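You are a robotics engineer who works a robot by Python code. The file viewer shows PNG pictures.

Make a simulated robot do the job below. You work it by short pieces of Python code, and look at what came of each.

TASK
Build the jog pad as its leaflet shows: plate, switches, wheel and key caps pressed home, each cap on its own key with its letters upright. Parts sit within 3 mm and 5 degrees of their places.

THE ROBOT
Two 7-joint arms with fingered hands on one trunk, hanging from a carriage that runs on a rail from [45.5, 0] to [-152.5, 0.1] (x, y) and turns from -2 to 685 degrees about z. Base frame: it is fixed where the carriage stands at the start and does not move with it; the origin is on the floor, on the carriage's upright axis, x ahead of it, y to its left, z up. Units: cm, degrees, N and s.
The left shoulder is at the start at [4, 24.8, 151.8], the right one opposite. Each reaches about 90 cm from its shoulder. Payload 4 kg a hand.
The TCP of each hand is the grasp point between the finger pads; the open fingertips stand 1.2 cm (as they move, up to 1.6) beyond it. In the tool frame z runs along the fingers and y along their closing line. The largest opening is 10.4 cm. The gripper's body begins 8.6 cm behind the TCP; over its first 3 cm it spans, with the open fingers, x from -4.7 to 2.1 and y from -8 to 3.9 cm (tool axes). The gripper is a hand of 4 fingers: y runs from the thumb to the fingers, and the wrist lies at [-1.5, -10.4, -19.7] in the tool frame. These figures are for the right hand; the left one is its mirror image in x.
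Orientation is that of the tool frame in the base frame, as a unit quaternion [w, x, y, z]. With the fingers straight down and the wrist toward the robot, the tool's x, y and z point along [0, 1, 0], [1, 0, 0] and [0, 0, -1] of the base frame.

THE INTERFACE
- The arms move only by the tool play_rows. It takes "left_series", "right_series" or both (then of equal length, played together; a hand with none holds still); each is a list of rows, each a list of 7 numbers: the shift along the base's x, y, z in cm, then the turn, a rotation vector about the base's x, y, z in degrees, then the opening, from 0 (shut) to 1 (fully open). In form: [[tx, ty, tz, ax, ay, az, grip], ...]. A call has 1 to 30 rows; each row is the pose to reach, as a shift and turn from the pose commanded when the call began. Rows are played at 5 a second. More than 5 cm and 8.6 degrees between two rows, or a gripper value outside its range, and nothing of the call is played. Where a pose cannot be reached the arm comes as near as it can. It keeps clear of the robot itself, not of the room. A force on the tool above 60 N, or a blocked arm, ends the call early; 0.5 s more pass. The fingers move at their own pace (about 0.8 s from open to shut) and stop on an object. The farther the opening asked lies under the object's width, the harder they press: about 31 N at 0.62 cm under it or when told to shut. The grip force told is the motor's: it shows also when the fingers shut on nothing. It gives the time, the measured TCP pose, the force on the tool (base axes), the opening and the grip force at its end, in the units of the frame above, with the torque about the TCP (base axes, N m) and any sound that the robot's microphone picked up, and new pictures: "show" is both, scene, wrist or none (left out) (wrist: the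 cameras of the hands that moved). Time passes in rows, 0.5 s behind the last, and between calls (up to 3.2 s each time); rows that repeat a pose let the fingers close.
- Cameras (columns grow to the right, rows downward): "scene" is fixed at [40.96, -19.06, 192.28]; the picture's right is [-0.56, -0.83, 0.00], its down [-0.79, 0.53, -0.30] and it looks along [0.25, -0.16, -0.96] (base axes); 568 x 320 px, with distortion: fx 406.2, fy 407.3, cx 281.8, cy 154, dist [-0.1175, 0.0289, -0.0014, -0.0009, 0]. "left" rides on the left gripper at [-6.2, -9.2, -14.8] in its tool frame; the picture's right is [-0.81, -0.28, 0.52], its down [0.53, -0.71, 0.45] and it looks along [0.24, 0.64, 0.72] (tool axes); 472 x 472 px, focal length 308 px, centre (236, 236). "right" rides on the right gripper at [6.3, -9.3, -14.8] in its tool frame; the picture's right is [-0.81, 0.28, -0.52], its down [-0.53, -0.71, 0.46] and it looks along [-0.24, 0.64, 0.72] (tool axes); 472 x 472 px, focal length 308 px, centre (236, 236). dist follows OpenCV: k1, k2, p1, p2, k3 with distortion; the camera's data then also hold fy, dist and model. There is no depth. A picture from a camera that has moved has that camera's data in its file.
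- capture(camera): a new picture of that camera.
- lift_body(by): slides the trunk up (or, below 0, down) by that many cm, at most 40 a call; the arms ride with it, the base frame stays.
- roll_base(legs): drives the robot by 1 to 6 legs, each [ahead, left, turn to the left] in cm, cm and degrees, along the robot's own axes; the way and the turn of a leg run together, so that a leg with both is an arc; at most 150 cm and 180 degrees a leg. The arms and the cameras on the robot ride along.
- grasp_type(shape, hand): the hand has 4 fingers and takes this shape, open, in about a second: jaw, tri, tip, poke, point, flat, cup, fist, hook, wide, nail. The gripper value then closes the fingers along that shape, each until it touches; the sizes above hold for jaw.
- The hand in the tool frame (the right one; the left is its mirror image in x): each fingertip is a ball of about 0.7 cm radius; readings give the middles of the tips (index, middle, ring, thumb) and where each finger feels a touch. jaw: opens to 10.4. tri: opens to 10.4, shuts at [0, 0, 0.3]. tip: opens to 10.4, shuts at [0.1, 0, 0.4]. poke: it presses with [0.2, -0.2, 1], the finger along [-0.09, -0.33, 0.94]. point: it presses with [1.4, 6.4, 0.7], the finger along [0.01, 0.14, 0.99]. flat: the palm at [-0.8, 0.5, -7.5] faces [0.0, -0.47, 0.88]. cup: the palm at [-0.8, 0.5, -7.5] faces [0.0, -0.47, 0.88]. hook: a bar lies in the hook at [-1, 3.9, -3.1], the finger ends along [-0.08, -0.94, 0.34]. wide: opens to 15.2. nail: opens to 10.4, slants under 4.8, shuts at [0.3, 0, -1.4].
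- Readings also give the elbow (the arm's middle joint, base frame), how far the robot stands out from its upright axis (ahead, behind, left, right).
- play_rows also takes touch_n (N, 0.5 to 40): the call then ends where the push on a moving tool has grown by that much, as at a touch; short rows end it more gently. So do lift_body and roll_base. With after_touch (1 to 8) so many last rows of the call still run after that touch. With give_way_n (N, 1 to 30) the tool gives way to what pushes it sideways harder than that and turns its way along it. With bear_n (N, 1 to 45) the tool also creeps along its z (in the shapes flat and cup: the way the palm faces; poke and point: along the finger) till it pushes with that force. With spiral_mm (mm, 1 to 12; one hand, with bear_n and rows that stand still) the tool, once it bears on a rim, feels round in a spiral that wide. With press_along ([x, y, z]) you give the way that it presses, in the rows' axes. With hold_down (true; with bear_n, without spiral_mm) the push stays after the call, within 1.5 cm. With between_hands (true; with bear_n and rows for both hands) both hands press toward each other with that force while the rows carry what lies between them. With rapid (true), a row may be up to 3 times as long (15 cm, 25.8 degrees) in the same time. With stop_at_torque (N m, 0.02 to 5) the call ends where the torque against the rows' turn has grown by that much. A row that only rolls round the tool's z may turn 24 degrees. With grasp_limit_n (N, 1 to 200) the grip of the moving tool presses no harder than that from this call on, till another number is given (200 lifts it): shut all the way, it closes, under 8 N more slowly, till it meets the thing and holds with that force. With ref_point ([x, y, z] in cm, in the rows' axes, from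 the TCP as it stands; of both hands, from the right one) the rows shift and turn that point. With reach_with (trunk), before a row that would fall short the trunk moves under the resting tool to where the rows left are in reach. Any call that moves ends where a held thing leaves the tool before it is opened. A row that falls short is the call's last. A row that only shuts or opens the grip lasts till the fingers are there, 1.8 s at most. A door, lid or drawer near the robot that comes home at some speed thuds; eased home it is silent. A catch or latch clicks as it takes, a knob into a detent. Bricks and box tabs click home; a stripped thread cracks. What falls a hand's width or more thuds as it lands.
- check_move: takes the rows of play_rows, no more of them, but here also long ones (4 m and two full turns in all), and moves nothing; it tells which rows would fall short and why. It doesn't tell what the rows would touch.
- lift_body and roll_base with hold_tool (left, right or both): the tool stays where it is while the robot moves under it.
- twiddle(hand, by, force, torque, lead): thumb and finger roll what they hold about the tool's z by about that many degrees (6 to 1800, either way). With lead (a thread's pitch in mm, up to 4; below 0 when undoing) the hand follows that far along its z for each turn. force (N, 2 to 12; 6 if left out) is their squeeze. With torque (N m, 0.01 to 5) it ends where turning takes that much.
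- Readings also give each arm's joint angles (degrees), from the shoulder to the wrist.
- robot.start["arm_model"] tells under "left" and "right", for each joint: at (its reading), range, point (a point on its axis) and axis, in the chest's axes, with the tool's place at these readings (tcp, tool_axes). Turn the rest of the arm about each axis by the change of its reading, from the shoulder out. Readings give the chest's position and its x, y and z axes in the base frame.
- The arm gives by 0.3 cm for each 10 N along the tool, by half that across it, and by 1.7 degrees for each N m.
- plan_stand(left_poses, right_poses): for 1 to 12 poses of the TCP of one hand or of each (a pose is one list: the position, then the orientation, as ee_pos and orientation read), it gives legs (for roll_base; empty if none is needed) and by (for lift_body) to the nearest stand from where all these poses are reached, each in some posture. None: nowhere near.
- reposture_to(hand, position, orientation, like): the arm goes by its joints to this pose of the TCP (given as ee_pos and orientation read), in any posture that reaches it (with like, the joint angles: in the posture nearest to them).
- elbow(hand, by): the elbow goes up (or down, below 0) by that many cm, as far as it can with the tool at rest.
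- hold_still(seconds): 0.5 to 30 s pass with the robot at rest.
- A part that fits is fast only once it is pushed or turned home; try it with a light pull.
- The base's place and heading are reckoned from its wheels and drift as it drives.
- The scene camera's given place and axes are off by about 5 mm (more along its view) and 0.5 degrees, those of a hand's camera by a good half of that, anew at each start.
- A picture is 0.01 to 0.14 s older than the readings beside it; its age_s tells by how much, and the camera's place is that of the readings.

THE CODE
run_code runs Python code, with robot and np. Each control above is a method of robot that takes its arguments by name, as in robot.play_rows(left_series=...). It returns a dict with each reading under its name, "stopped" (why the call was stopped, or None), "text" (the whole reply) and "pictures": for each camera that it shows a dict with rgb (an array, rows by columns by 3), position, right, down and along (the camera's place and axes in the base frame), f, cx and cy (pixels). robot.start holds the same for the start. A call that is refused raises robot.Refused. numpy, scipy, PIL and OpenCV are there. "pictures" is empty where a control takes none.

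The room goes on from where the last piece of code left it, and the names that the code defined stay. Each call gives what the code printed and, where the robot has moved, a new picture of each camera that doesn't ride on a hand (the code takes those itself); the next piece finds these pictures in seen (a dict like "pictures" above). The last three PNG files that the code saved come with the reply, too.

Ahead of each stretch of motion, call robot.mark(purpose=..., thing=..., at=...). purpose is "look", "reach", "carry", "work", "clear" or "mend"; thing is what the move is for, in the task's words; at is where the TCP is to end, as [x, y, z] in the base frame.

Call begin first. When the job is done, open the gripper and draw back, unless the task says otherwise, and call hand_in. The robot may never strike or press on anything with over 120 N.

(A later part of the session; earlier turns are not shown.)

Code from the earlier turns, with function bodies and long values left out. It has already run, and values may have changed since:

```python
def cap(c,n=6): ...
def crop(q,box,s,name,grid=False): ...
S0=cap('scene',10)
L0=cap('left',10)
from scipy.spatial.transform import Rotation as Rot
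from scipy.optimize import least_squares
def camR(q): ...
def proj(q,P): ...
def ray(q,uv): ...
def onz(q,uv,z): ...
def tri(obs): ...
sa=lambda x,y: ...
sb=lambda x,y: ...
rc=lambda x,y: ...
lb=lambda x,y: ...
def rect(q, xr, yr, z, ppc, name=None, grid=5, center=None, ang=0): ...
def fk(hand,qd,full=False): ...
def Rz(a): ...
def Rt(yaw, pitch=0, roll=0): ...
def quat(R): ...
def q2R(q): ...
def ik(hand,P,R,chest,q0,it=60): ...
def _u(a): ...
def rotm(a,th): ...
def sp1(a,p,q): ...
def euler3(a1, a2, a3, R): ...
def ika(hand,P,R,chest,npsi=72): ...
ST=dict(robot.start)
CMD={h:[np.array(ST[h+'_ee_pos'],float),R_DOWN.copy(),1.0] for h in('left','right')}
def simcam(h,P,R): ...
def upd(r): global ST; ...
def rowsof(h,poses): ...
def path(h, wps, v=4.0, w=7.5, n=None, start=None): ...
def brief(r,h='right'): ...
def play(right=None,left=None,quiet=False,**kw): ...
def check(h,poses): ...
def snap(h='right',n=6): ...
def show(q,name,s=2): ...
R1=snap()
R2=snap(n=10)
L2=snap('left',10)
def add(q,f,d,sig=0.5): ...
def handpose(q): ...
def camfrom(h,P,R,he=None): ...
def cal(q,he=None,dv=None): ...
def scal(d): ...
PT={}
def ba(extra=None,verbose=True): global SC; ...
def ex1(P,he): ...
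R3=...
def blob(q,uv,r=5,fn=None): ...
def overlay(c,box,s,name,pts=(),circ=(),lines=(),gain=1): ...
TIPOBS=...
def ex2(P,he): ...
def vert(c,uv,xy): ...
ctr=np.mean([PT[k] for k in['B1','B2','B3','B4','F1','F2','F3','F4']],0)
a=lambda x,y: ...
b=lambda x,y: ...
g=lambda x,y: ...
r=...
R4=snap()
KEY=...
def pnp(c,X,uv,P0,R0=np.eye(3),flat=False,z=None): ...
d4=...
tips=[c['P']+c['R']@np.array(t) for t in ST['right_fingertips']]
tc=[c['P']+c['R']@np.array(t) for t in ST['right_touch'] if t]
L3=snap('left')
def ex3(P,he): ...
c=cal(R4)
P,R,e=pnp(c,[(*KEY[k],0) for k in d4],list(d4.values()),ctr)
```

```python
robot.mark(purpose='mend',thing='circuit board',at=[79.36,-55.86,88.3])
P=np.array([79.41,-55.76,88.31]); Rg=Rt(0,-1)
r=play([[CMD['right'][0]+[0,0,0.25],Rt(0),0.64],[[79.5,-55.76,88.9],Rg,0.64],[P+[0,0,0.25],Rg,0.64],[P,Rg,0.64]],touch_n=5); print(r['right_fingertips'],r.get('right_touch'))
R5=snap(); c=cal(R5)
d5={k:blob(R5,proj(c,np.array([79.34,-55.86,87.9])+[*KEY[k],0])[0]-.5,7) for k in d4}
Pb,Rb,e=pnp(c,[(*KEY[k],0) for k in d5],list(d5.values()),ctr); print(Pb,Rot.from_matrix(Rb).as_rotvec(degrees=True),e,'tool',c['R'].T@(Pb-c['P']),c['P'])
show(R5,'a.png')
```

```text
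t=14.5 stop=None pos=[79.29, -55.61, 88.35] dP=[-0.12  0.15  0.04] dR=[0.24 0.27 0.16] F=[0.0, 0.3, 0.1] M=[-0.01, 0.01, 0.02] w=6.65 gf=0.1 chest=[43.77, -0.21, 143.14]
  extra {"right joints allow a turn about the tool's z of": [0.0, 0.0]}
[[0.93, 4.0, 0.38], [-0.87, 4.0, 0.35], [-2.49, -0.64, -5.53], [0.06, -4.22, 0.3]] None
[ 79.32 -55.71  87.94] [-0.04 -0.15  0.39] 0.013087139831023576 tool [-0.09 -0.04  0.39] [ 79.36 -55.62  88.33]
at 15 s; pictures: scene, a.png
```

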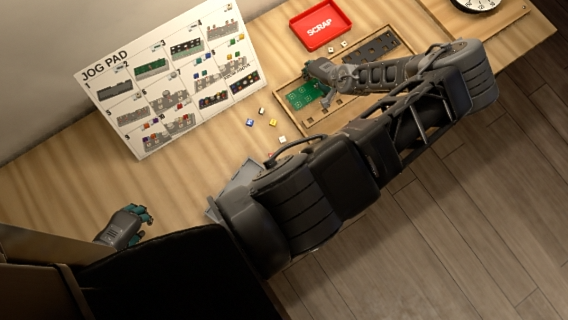

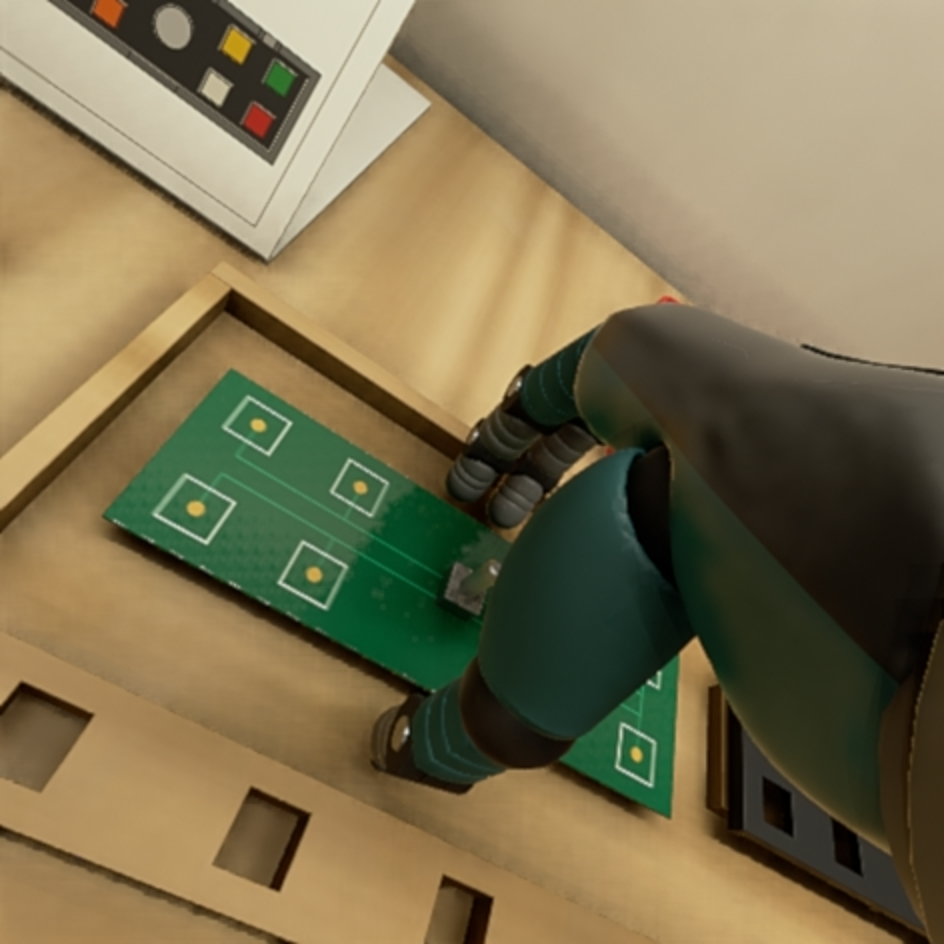

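```python
r=play([[P,Rg,0.0]]*2,grasp_limit_n=10); print(r['right_fingertips'])
def pcb_in_tool(q,guess=None,keys=('B1','B2','F1','F2','F4')):
    c=cal(q); T=guess or (np.array([-0.09,-0.04,0.39]),Rg.T)
    P0=c['P']+c['R']@T[0]; R0=c['R']@T[1]
    for it in range(2):
        d={k:blob(q,proj(c,P0+R0@[*KEY[k],0])[0]-.5,7) for k in keys}
        P0,R0,e=pnp(c,[(*KEY[k],0) for k in d],list(d.values()),P0,R0)
    print('pcb',P0,Rot.from_matrix(R0).as_rotvec(degrees=True),'rms %.2f'%e,'tool',c['R'].T@(P0-c['P']),'hand',c['P'])
    return (c['R'].T@(P0-c['P']),c['R'].T@R0)
R6=snap(); T=pcb_in_tool(R6); show(R6,'a.png')
```

```text
t=15.8 stop=None pos=[79.38, -55.67, 88.32] dP=[-0.03  0.09  0.01] dR=[0.24 0.27 0.16] F=[0.1, 0.5, 3.9] M=[0.01, 0.04, 0.0] w=5.17 gf=10.1 chest=[43.78, -0.23, 143.15]
  extra {'left_mean force': [-0.06, 0.0, 0.01], 'right_mean force': [-0.18, -0.03, 0.79], 'right_touch': [[0.87, 2.78, 0.64], [-0.92, 2.82, 0.63], None, [-0.06, -2.93, 0.44]], "right joints allow a turn about the tool's z of": [0.0, 0.0]}
[[0.77, 3.22, 0.46], [-0.83, 3.31, 0.41], [-2.47, -0.77, -5.93], [0.0, -3.48, 0.32]]
pcb [ 79.07 -55.82  87.87] [-0.1  -0.22  0.71] rms 0.02 tool [-0.09 -0.29  0.45] hand [ 79.35 -55.72  88.33]
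at 16 s; pictures: scene, a.png
```

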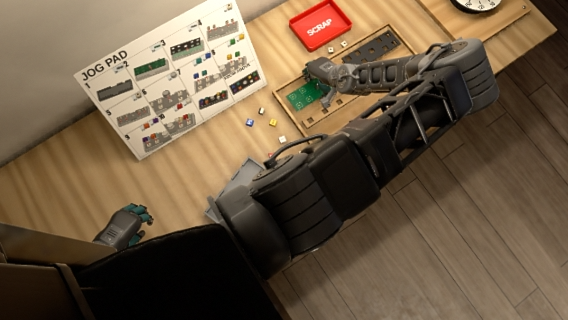

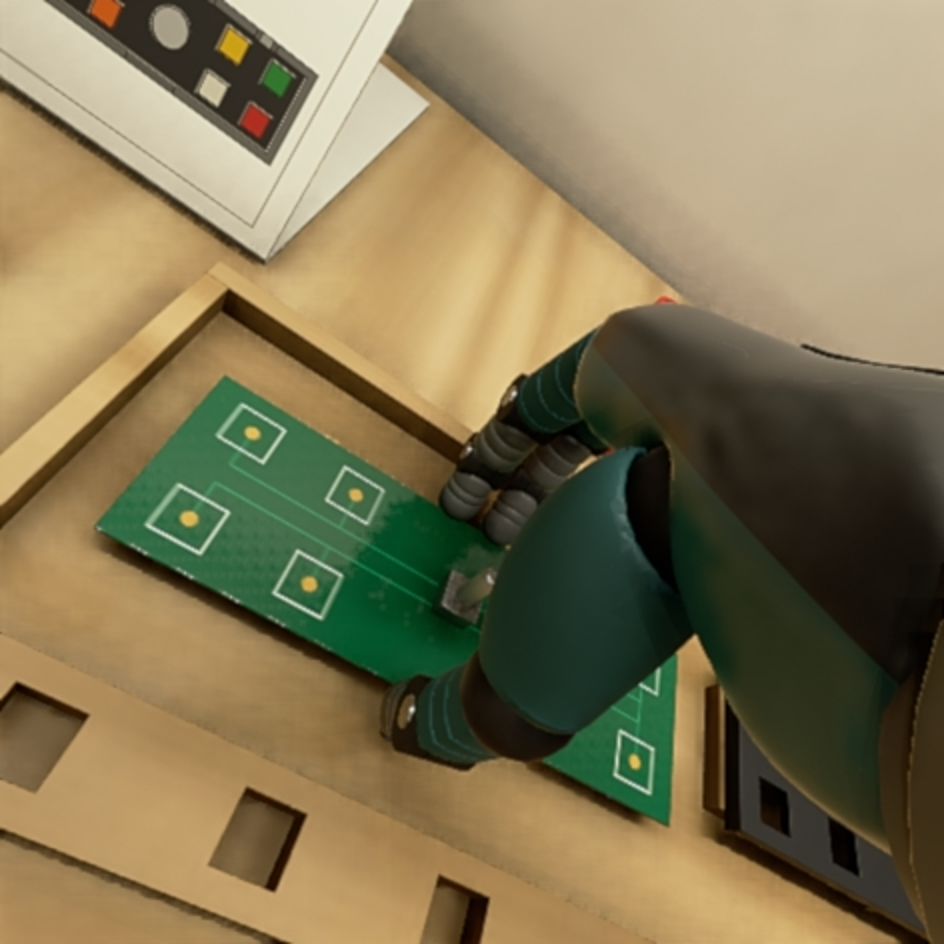

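```python
robot.mark(purpose='carry',thing='circuit board',at=[66.3,-21.05,88.2])
r=play([[P+[0,0,z],Rg,0.0] for z in(0.3,0.8,1.6,2.5)]); print(r['right_fingertips'])
R7=snap(); T=pcb_in_tool(R7,T); show(R7,'a.png')
```

```text
t=17.0 stop=None pos=[79.37, -55.69, 90.81] dP=[-0.04  0.07  0.  ] dR=[0.24 0.27 0.16] F=[0.8, 0.2, 0.1] M=[-0.03, -0.01, 0.03] w=4.14 gf=9.9 chest=[43.77, -0.22, 143.14]
  extra {'right_touch': [[1.21, 2.71, 1.14], [-0.55, 2.76, 1.12], None, [-0.69, -3.12, 1.07]], "right joints allow a turn about the tool's z of": [0.0, 0.0]}
[[0.83, 2.61, 0.45], [-0.93, 2.89, 0.34], [-2.53, -0.52, -6.4], [0.0, -2.84, 0.23]]
pcb [ 78.97 -55.76  89.79] [-0.38 -0.78  1.34] rms 0.03 tool [-0.05 -0.4   0.98] hand [ 79.36 -55.71  90.78]
at 17 s; pictures: scene, a.png
```

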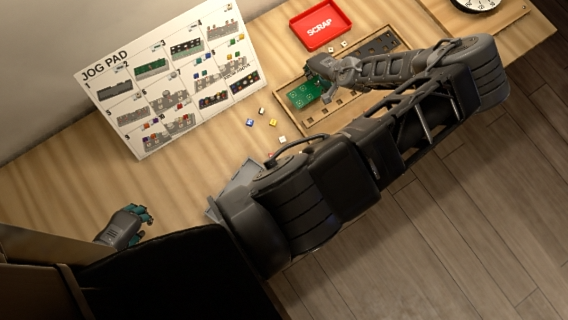

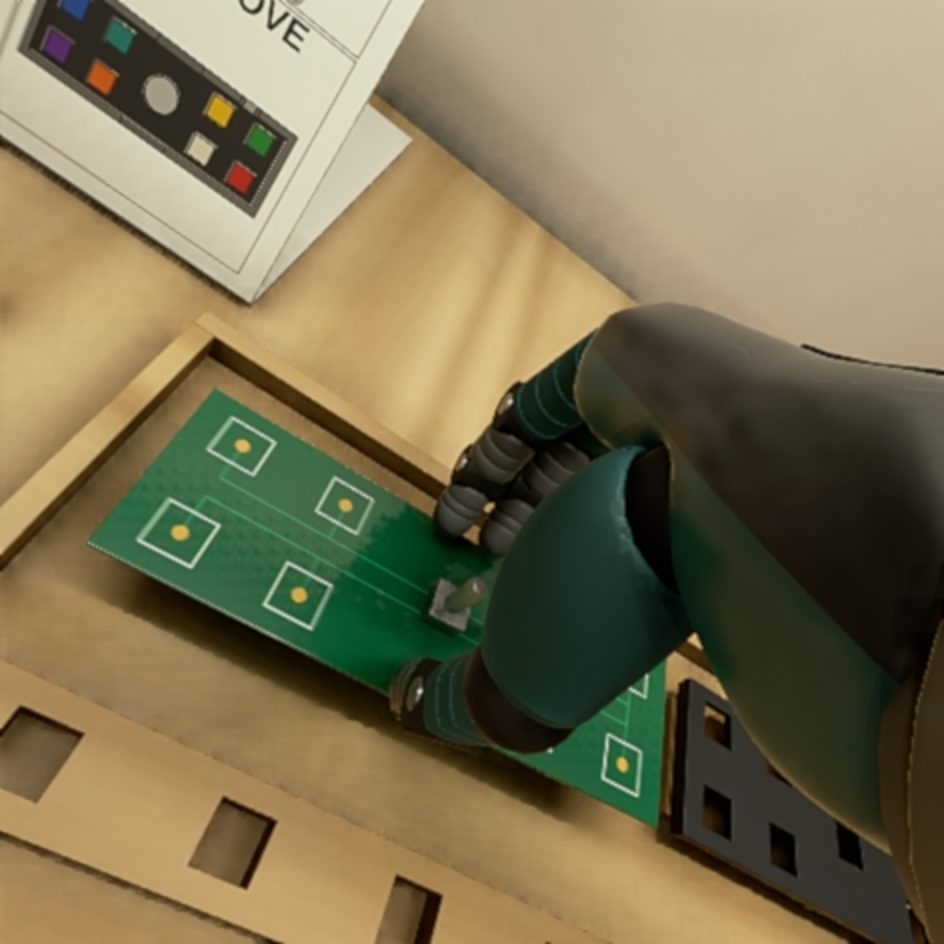

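```python
q=snap(); T2=pcb_in_tool(q,T)
cctr=np.mean([PT[k] for k in['c_bl','c_br','c_fl','c_fr']],0); print(cctr)
# hand pose that puts the board level over the case
Rh=Rz(19.8)@T2[1].T; Ph=np.array([cctr[0],cctr[1],89.1])-Rh@T2[0]; print(Ph,Rot.from_matrix(Rh@Rt(19.8).T).as_rotvec(degrees=True))
pp=path('right',[((75,-42,90.8),Rt(9,-1),0),(Ph,Rh,0)],v=2.6); print(len(pp))
if abs(T2[0][2]-T[0][2])<0.03:
    r=play(pp); print(r['right_fingertips'])
    R8=snap(); T=pcb_in_tool(R8,T2); show(R8,'a.png',3); L4=snap('left'); crop(L4,(290,50,472,250),7,'b.png')
```

```text
pcb [ 78.97 -55.76  89.79] [-0.38 -0.78  1.34] rms 0.03 tool [-0.05 -0.4   0.98] hand [ 79.36 -55.71  90.78]
[ 66.29 -21.06  87.99]
[ 66.65 -20.89  90.08] [ 0.53  0.27 -1.14]
16
t=20.7 stop=None pos=[66.64, -20.89, 89.92] dP=[-0.01 -0.   -0.16] dR=[ 0.18 -0.06  0.05] F=[-0.2, 0.7, -0.7] M=[0.01, 0.01, -0.04] w=4.12 gf=9.9 chest=[43.77, -0.22, 143.09]
  extra {'right_touch': [[1.32, 2.73, 1.12], [-0.7, 2.71, 1.17], None, [-0.63, -2.97, 1.1]], "right joints allow a turn about the tool's z of": [140.0, -60.0]}
[[0.85, 2.57, 0.45], [-0.93, 2.89, 0.34], [-2.5, -0.39, -6.48], [-0.08, -2.88, 0.31]]
pcb [ 66.32 -21.02  89.  ] [-0.21  0.02 20.48] rms 0.03 tool [-0.05 -0.38  0.99] hand [ 66.67 -20.86  89.99]
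at 21 s; pictures: scene, a.png, b.png
```

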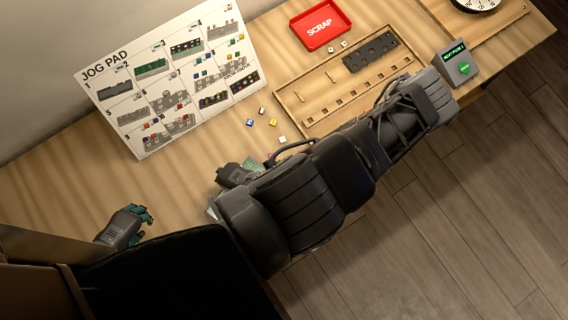

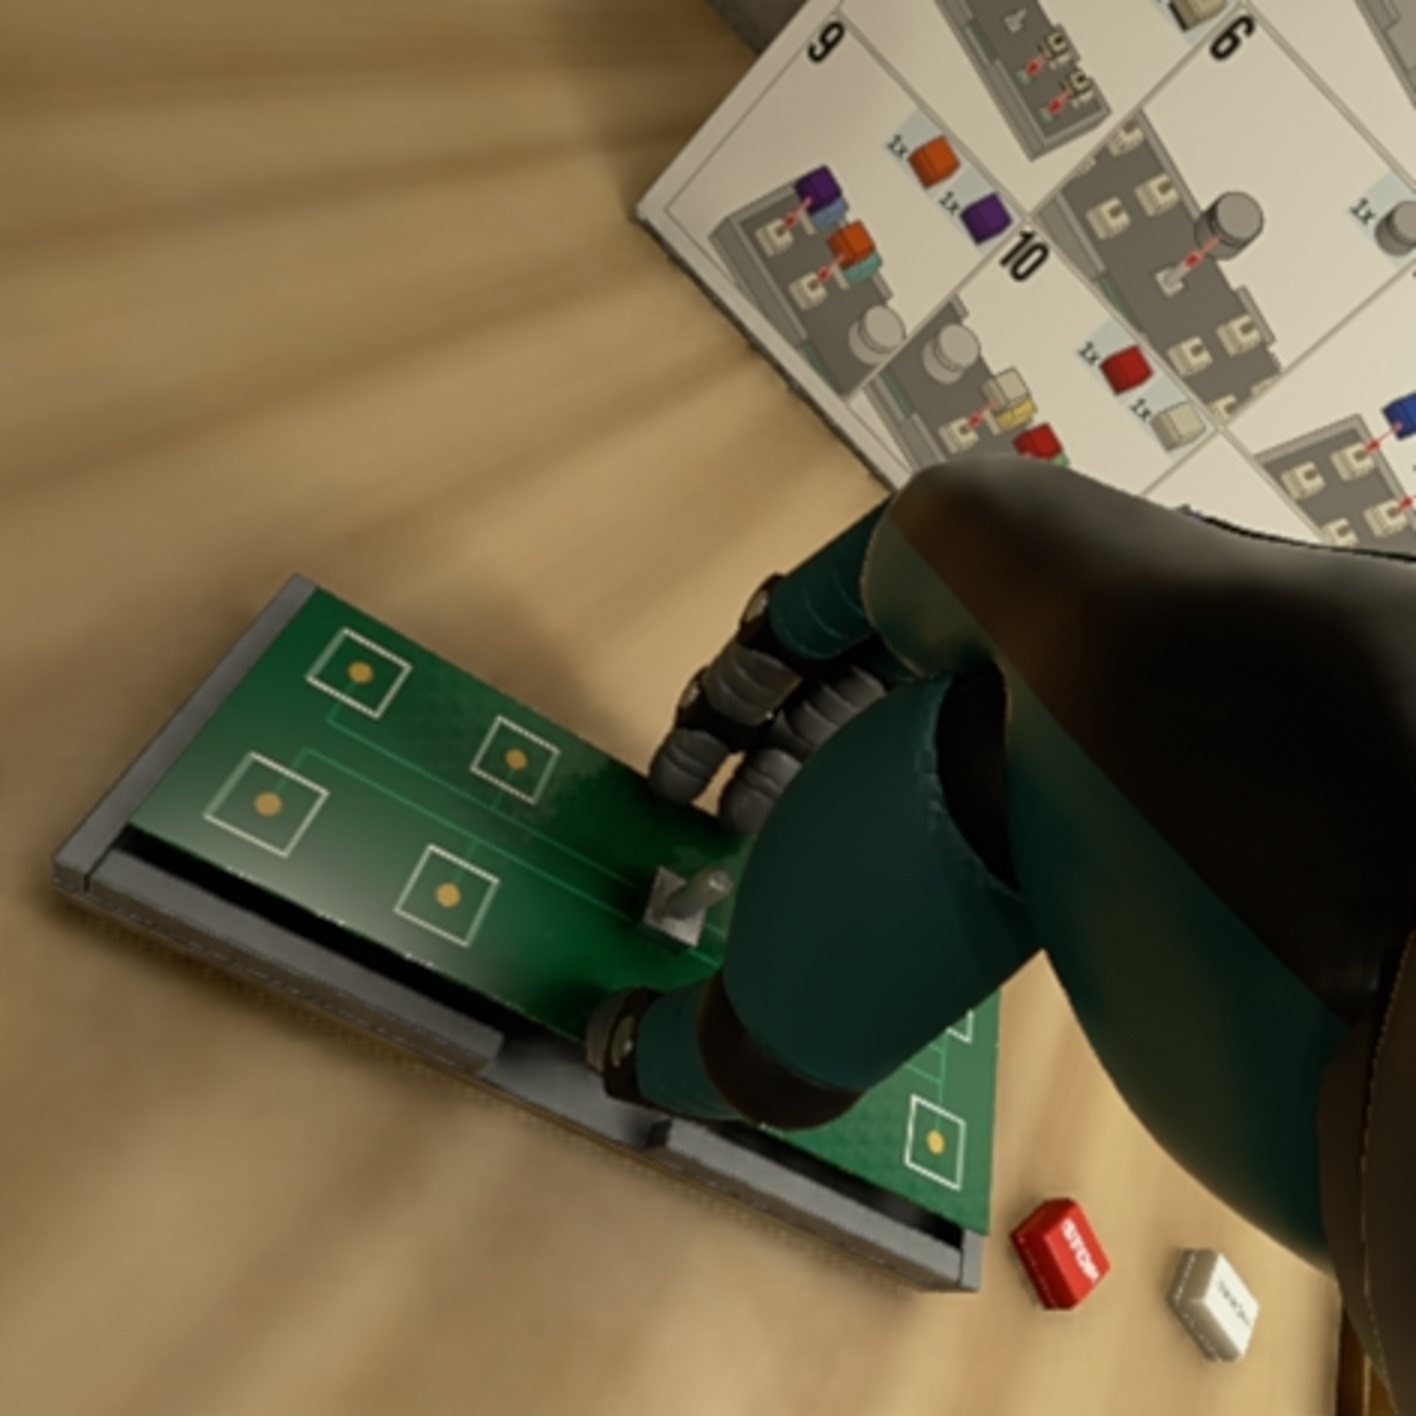

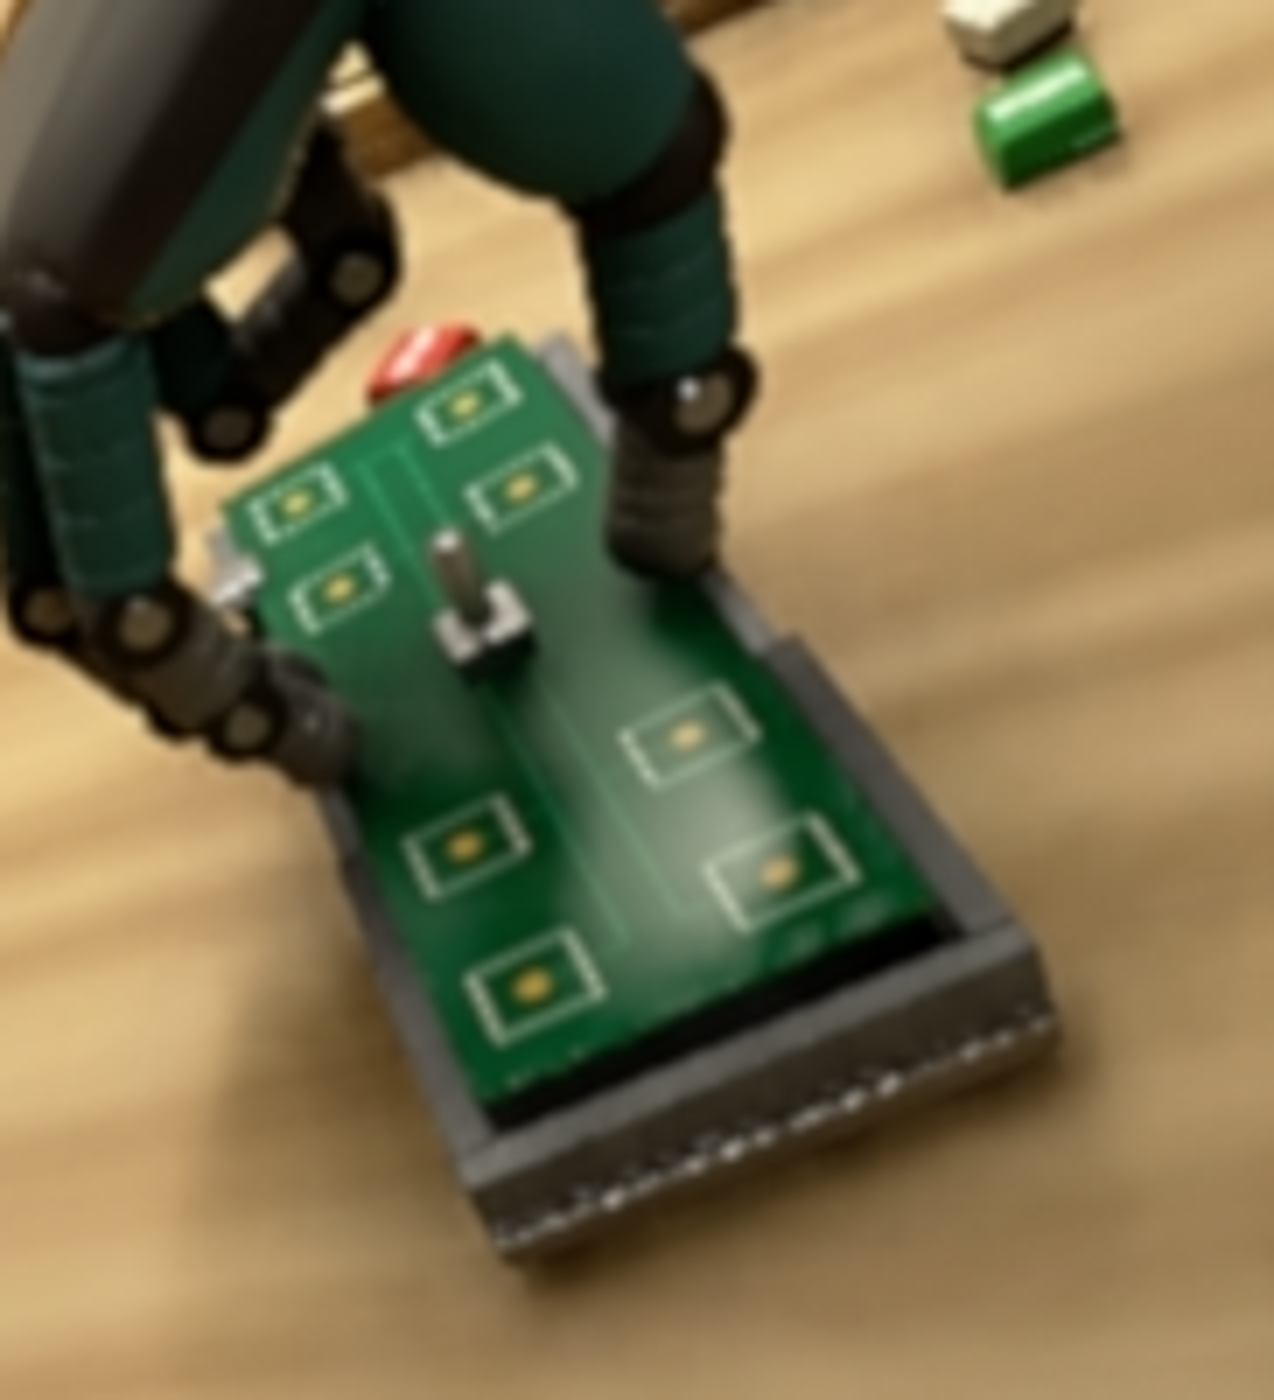

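```python
c=cal(R8); P0=c['P']+c['R']@T[0]; R0_=c['R']@T[1]
d8={k:blob(R8,proj(c,P0+R0_@[*KEY[k],0])[0]-.5,7) for k in d4}
add(R8,lambda x,y:(x,y),{'n'+k:v for k,v in d8.items()},0.15)
dl={k:blob(L4,(290+x/7-.5,50+y/7-.5),3) for k,(x,y) in dict(B1=(533,986),B2=(464,847),B3=(339,589),B4=(297,502),F1=(778,872),F2=(686,736),F3=(520,487),F4=(465,405)).items()}
add(L2,lambda x,y:(x,y),{'n'+k:v for k,v in dl.items()},0.2)
crop(R8,(5,180,125,320),10,'a.png'); crop(R8,(270,370,440,465),9,'b.png')
```

```text
at 21 s; pictures: a.png, b.png
```

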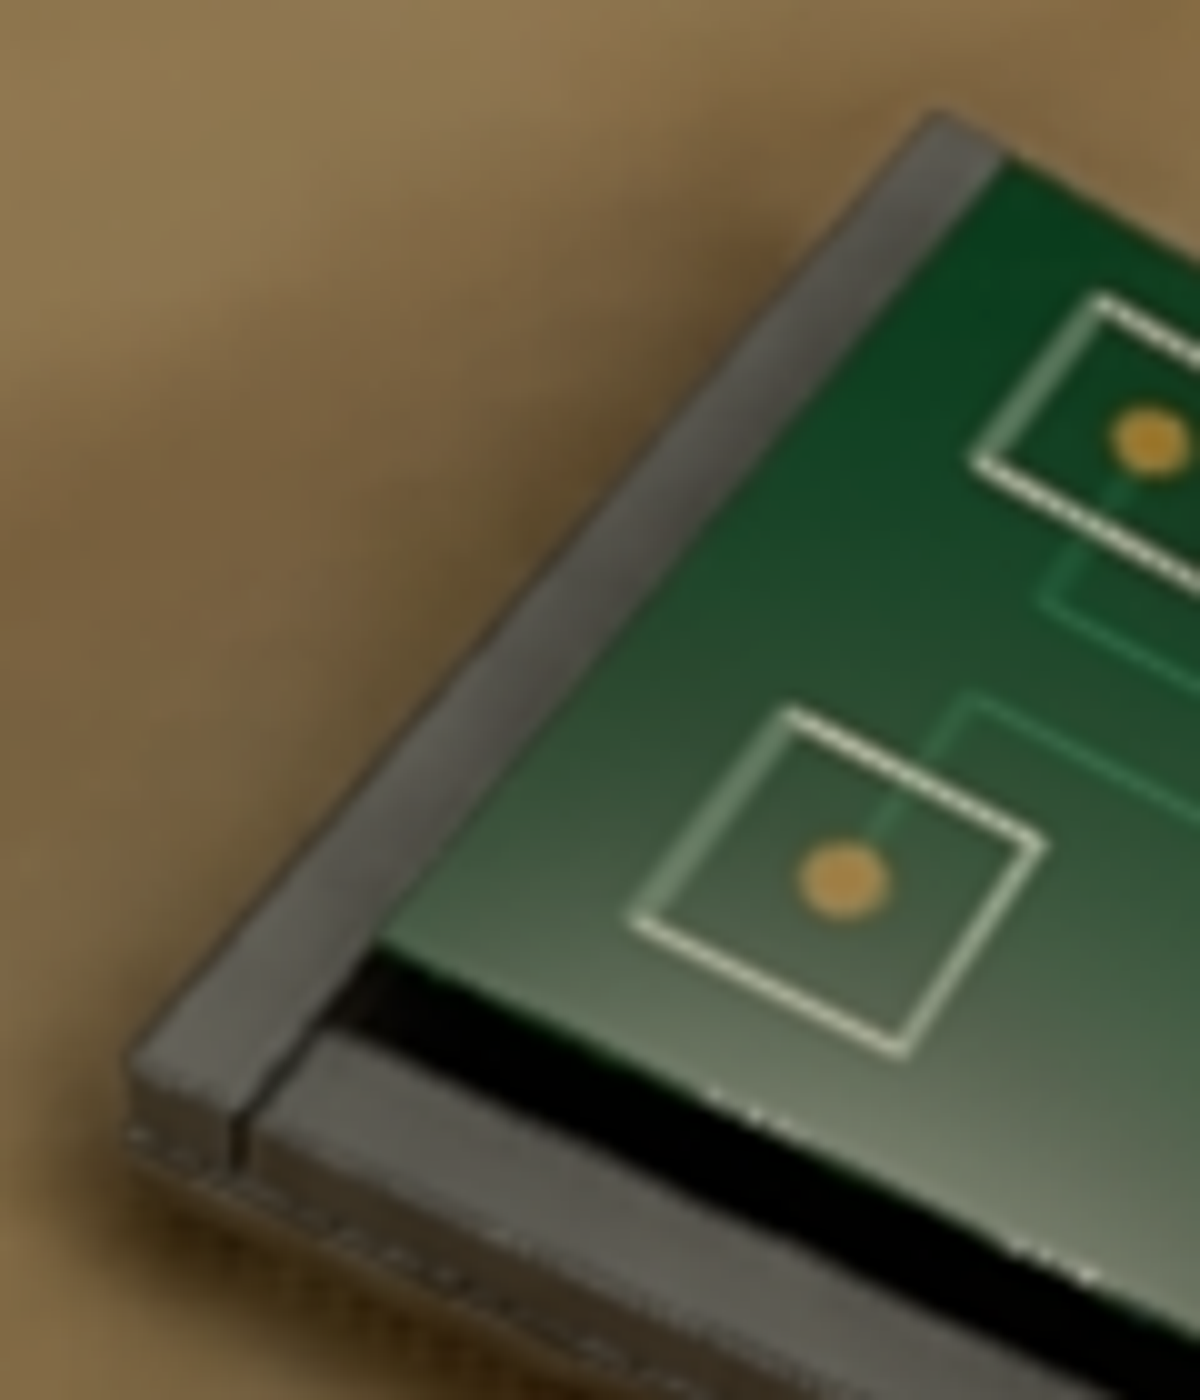

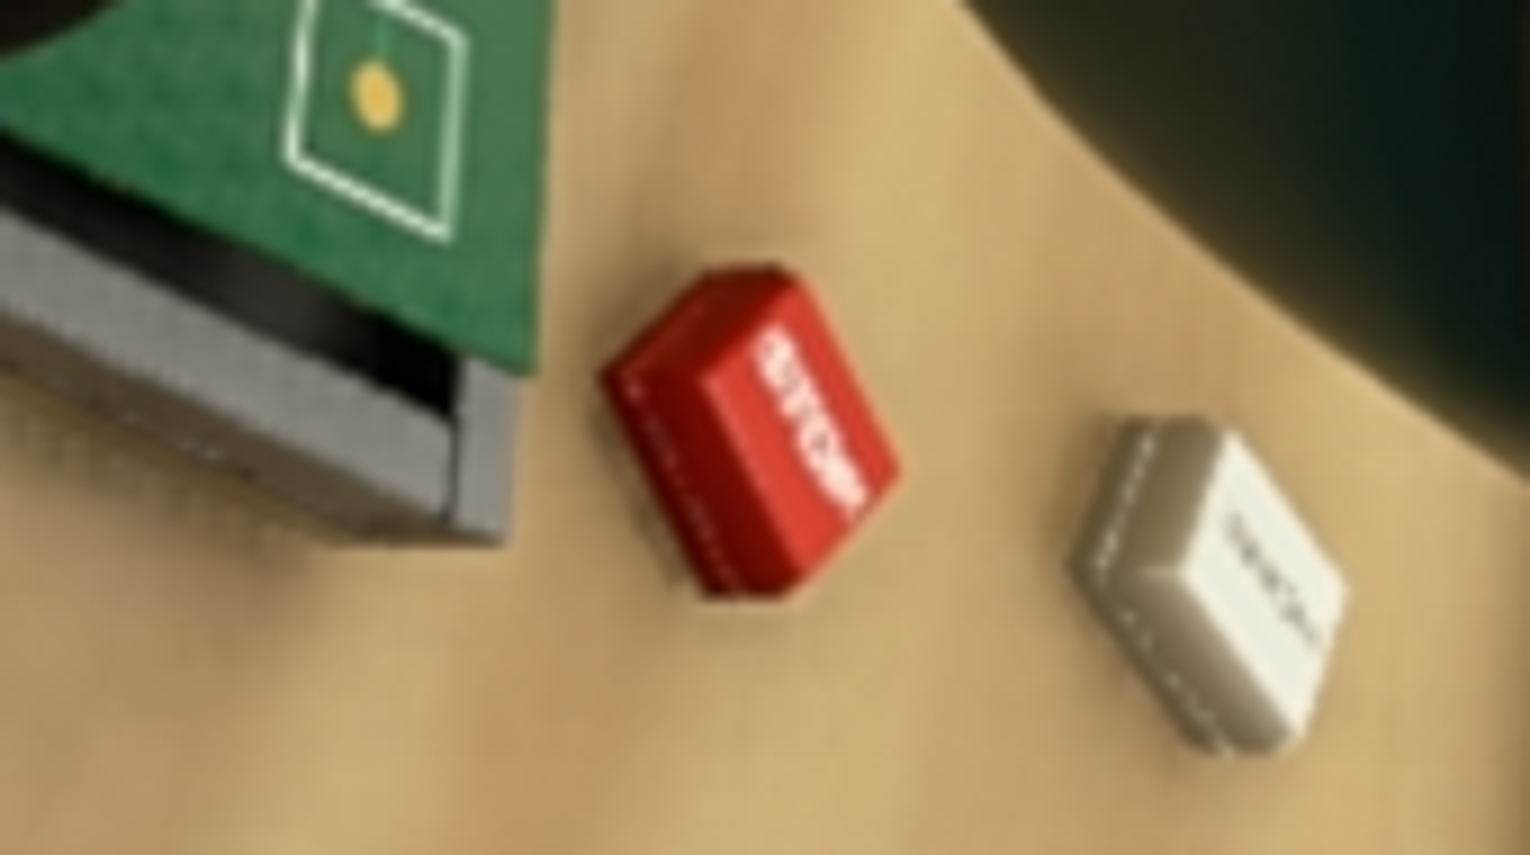

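```python
add(R8,lambda x,y:(5+x/10,180+y/10),dict(c_bl=(935,103),c_fl=(118,1068)),0.3)
add(R8,lambda x,y:(270+x/9,370+y/9),dict(c_fr=(508,543),red=(808,423),white=(1272,580)),0.4)
add(R8,lambda x,y:(x/3,y/3),dict(leaf_l=(636,214)),0.7); add(L0,lb,dict(leaf_l=(526,900)),0.8); add(S0,lambda x,y:(65+x/7,y/7),dict(leaf_l=(525,1127)),0.7)
TIPOBS_S=1.5
def ex4(P,he):
    r=ex1(P,he); c=camfrom('right',np.zeros(3),np.eye(3),he['right'])
    for t,uv in TIPOBS: r+=list((proj(c,t)[0]-uv)/[1.0,2.0])
    z=P['B1'][2]; r+=[(P['m'+k][2]-z)/0.02 for k in d4]; 
    for pre,ks in(('m',list(d4)),('n',list(KEY))):
        for i,a in enumerate(ks):
            for b in ks[:i]: r.append((np.linalg.norm(P[pre+a]-P[pre+b])-np.linalg.norm(np.subtract(KEY[a],KEY[b]))*np.linalg.norm(P['B1']+P['F1']-P['B4']-P['F4'])/29.4)/0.015)
    nc=np.mean([P['n'+k] for k in KEY],0); c8=cal(R8,he['right']); t=c8['R'].T@(nc-c8['P'])
    r+=[(t[1]+0.15)/0.04,(t[2]-1.04)/0.04]
    return r
ba(ex4,verbose=False)
print({k:PT[k].round(2).tolist() for k in ['B1','F1','B4','F4','c_bl','c_br','c_fl','c_fr','pl_bl','pl_fl','leaf','sw1','red']})
cctr=np.mean([PT[k] for k in['c_bl','c_br','c_fl','c_fr']],0); dv=PT['c_bl']+PT['c_fl']-PT['c_br']-PT['c_fr']; cyaw=np.degrees(np.arctan2(-dv[0],dv[1])); print('case',cctr,cyaw,np.linalg.norm(dv)/2)
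nc=np.mean([PT['n'+k] for k in KEY],0); dv=PT['nB1']+PT['nF1']-PT['nB4']-PT['nF4']; print('pcb',nc,np.degrees(np.arctan2(-dv[0],dv[1])),np.linalg.norm(dv)/2,[round(PT['n'+k][2],2) for k in KEY])
T=pcb_in_tool(R8,T); print(R8['dv'])
def boxl(P,R,hx,hy,z=0): return [np.array(P)+R@np.array([sx*hx,sy*hy,z]) for sx,sy in((1,1),(1,-1),(-1,-1),(-1,1),(1,1))]
Rc=Rz(cyaw)
overlay(cal(R8),(0,170,350,450),4.5,'a.png',lines=[boxl(cctr,Rc,3.5,9.55),boxl(cctr,Rc,2.92,8.97),boxl(nc,Rz(20.5),2.81,8.88)],gain=1.3)
c=cal(L2); c['f32']=L4['f32']; overlay(c,(300,80,460,240),8,'b.png',lines=[boxl(cctr,Rc,3.5,9.55),boxl(cctr,Rc,2.92,8.97),boxl(nc,Rz(20.5),2.81,8.88)])
```

```text
HE R [-0.36  0.37  0.08 -0.01  0.   -0.12] +- [0.06 0.07 0.07 0.1  0.09 0.09]
HE L [ 0.07  0.11  0.01  0.14  0.3  -0.19] +- [0.1  0.1  0.12 0.11 0.14 0.1 ]
scene [ 0.01 -0.03  0.43  0.32 -0.3  -0.  ] stand0 [ 0.05  0.04  0.01 -0.   -0.01  0.03]
{'B1': [81.71, -48.42, 87.9], 'F1': [78.53, -48.42, 87.92], 'B4': [81.7, -63.19, 87.93], 'F4': [78.55, -63.21, 87.92], 'c_bl': [66.38, -10.76, 88.11], 'c_br': [72.9, -28.77, 88.13], 'c_fl': [59.76, -13.23, 88.14], 'c_fr': [66.37, -31.19, 88.14], 'pl_bl': [82.85, -67.13, 88.58], 'pl_fl': [77.22, -67.14, 88.58], 'leaf': [88.69, -45.0, 86.36], 'sw1': [65.59, -41.28, 87.69], 'red': [69.63, -34.14, 87.25]}
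case [ 66.35 -20.99  88.13] 20.059781772518747 19.145774700330236
pcb [ 66.51 -20.97  88.95] 20.407567728230518 14.780181454399942 [np.float64(88.91), np.float64(88.93), np.float64(88.97), np.float64(88.96), np.float64(88.93), np.float64(88.94), np.float64(88.96), np.float64(88.95)]
pcb [ 66.46 -20.96  89.01] [-0.15 -0.03 20.36] rms 0.03 tool [-0.01 -0.28  0.95] hand [ 66.72 -20.88  89.97]
[ 0.05 -0.02 -0.02  0.02  0.   -0.06]
at 21 s; pictures: a.png, b.png
```

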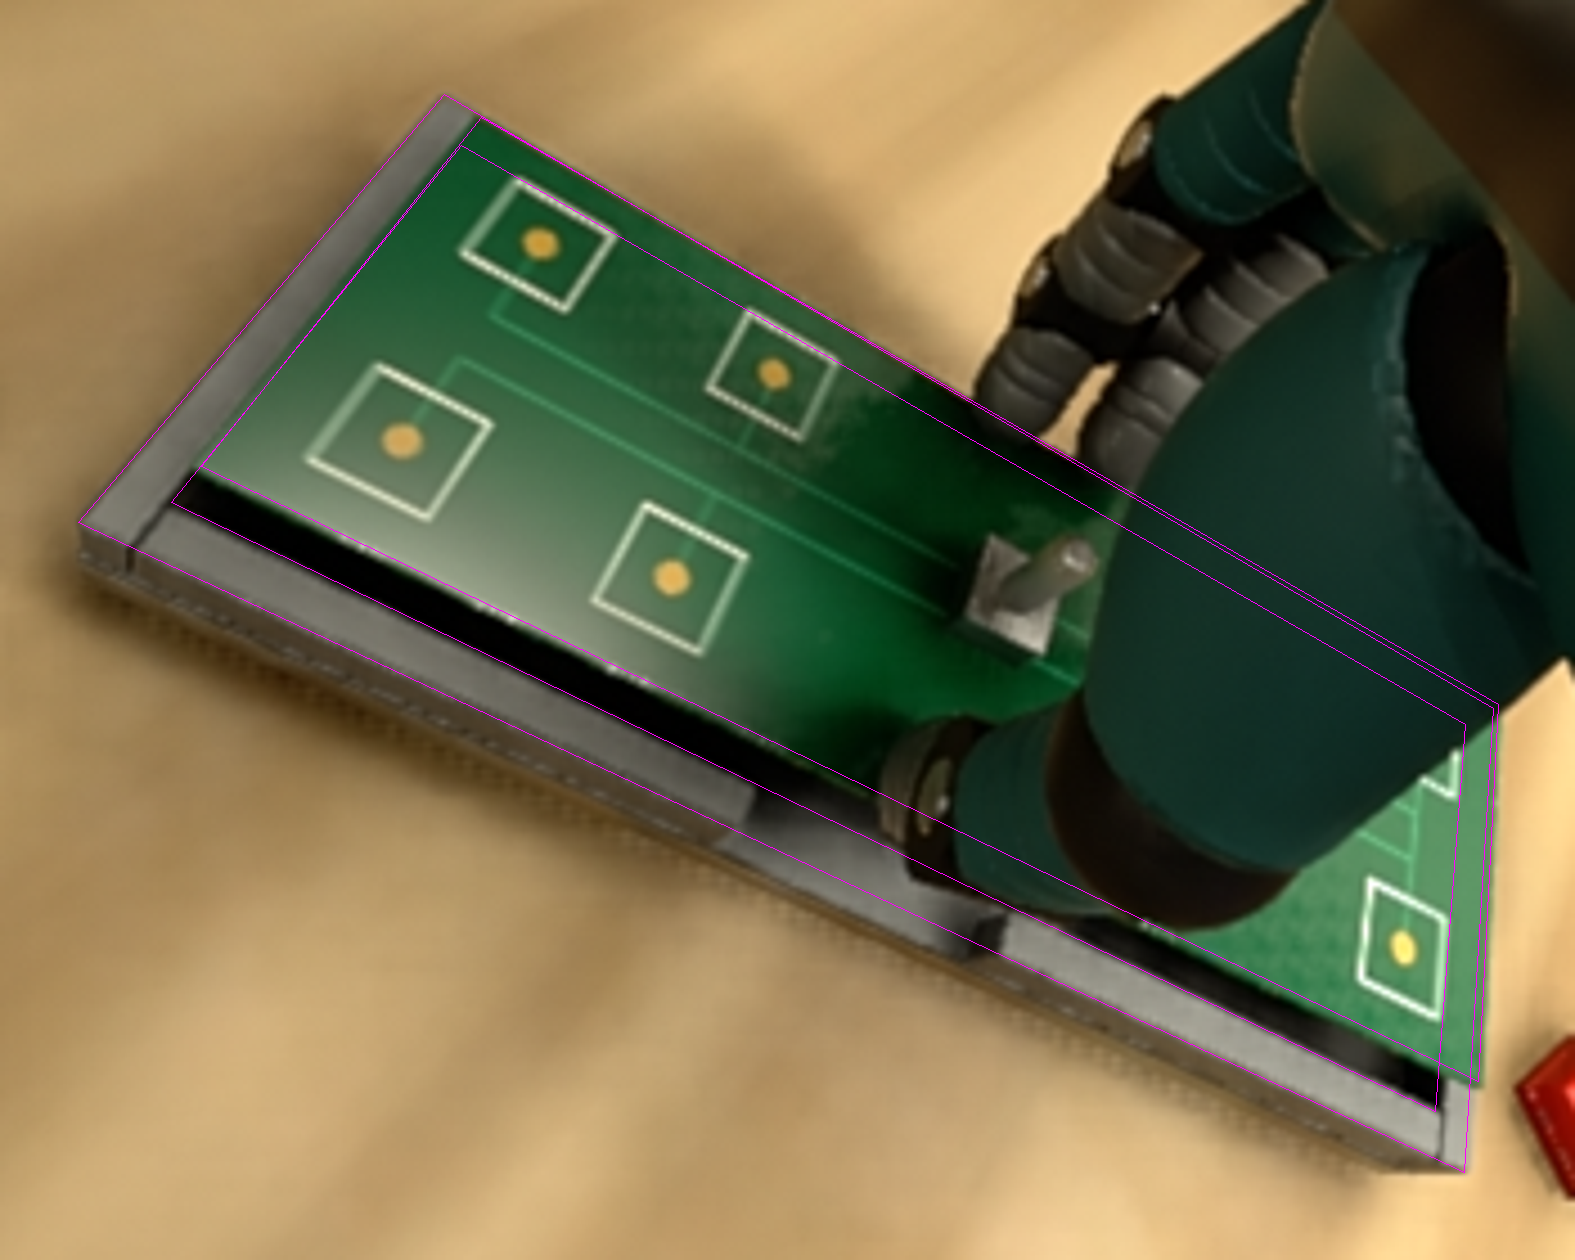

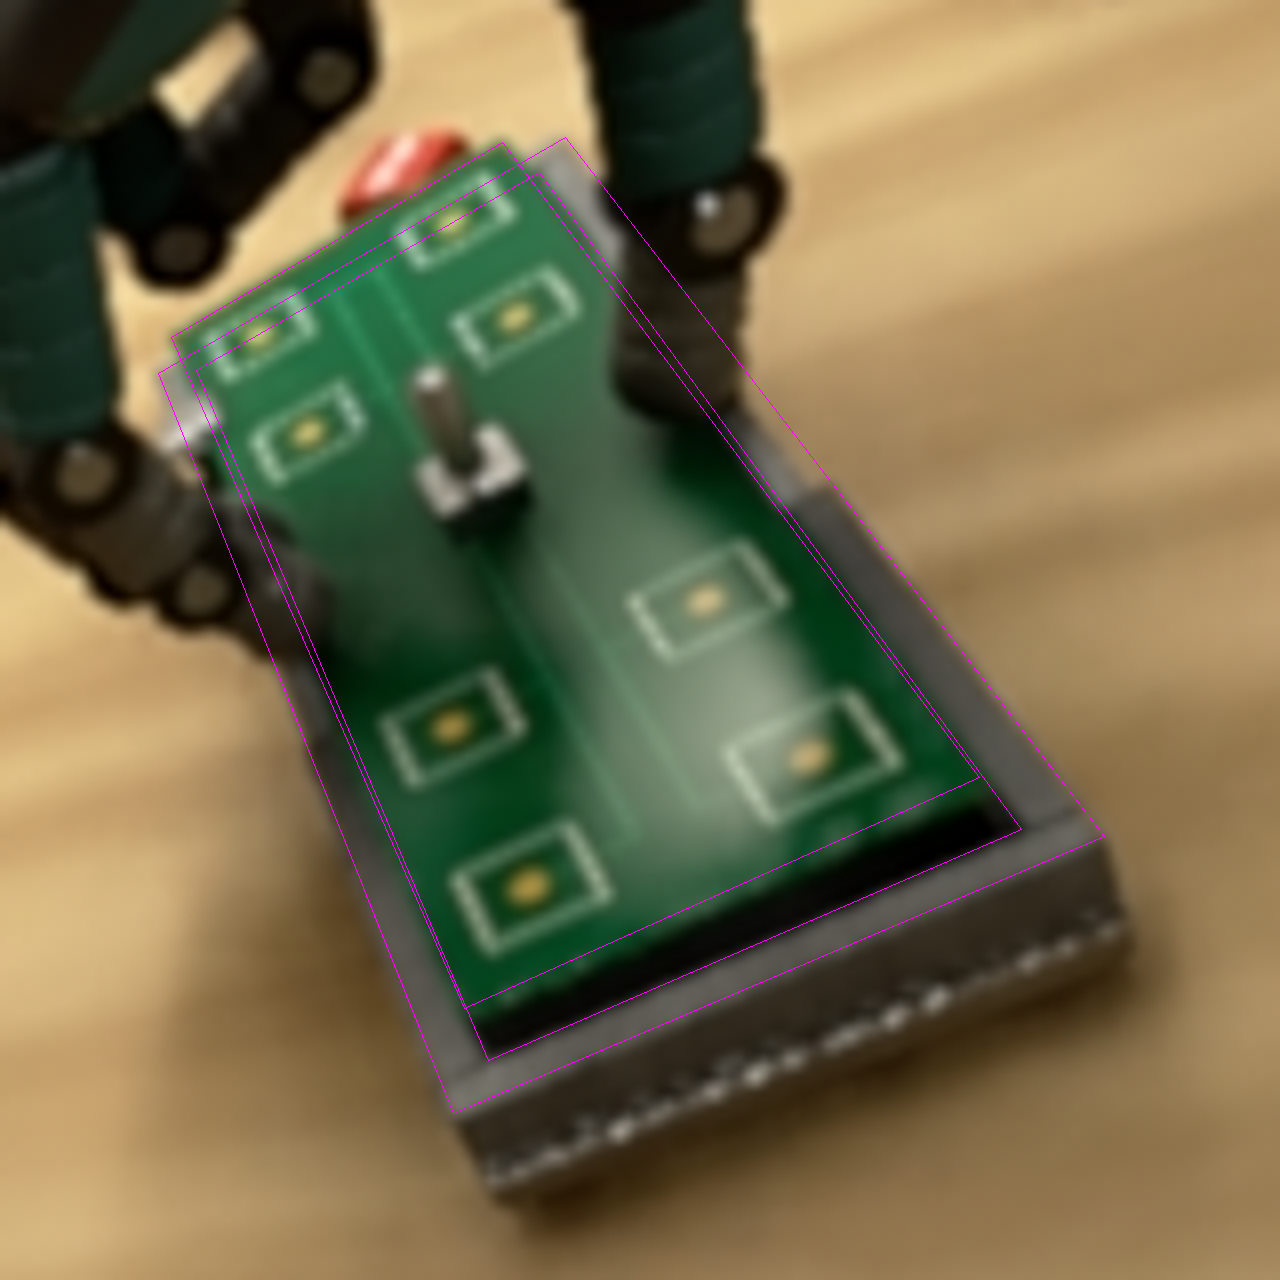

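```python
KEY={k:(np.sign(a)*1.585,np.sign(b)*(7.39 if abs(b)>5 else 4.0)) for k,(a,b) in KEY.items()}
P=CMD['right'][0]+[-0.15,-0.02,0]; Rh=Rz(-0.35)@CMD['right'][1]
r=play([[P+[0,0,-z],Rh,0] for z in(0.2,0.45,0.7,0.95,1.2,1.45,1.65,1.8)],touch_n=2.0); print(r['right_fingertips'])
R9=snap(); T=pcb_in_tool(R9,T); show(R9,'a.png',3); L5=snap('left'); crop(L5,(290,50,472,250),7,'b.png')
```

```text
t=22.4 stop=stopped in row 7 (right hand): the held thing left the tool; the commanded pose is now the measured one pos=[66.51, -20.7, 88.9] dP=[0. 0. 0.] dR=[ 0.18 -0.06  0.4 ] F=[0.0, -0.1, 0.4] M=[0.0, 0.02, 0.01] w=1.99 gf=0.0 chest=[43.77, -0.21, 143.09]
  extra {"right joints allow a turn about the tool's z of": [140.0, -60.0], 'stopped in row 7 (right hand)': 'the held thing left the tool; the commanded pose is now the measured one'}
[[0.82, 1.69, 0.46], [-0.85, 1.8, 0.43], [-2.56, -0.71, -5.46], [-0.01, -1.76, 0.2]]
pcb [ 66.41 -20.88  87.36] [-0.04 -0.02 20.11] rms 0.03 tool [-0.15 -0.14  1.62] hand [ 66.5  -20.71  88.98]
at 23 s; pictures: scene, a.png, b.png
```

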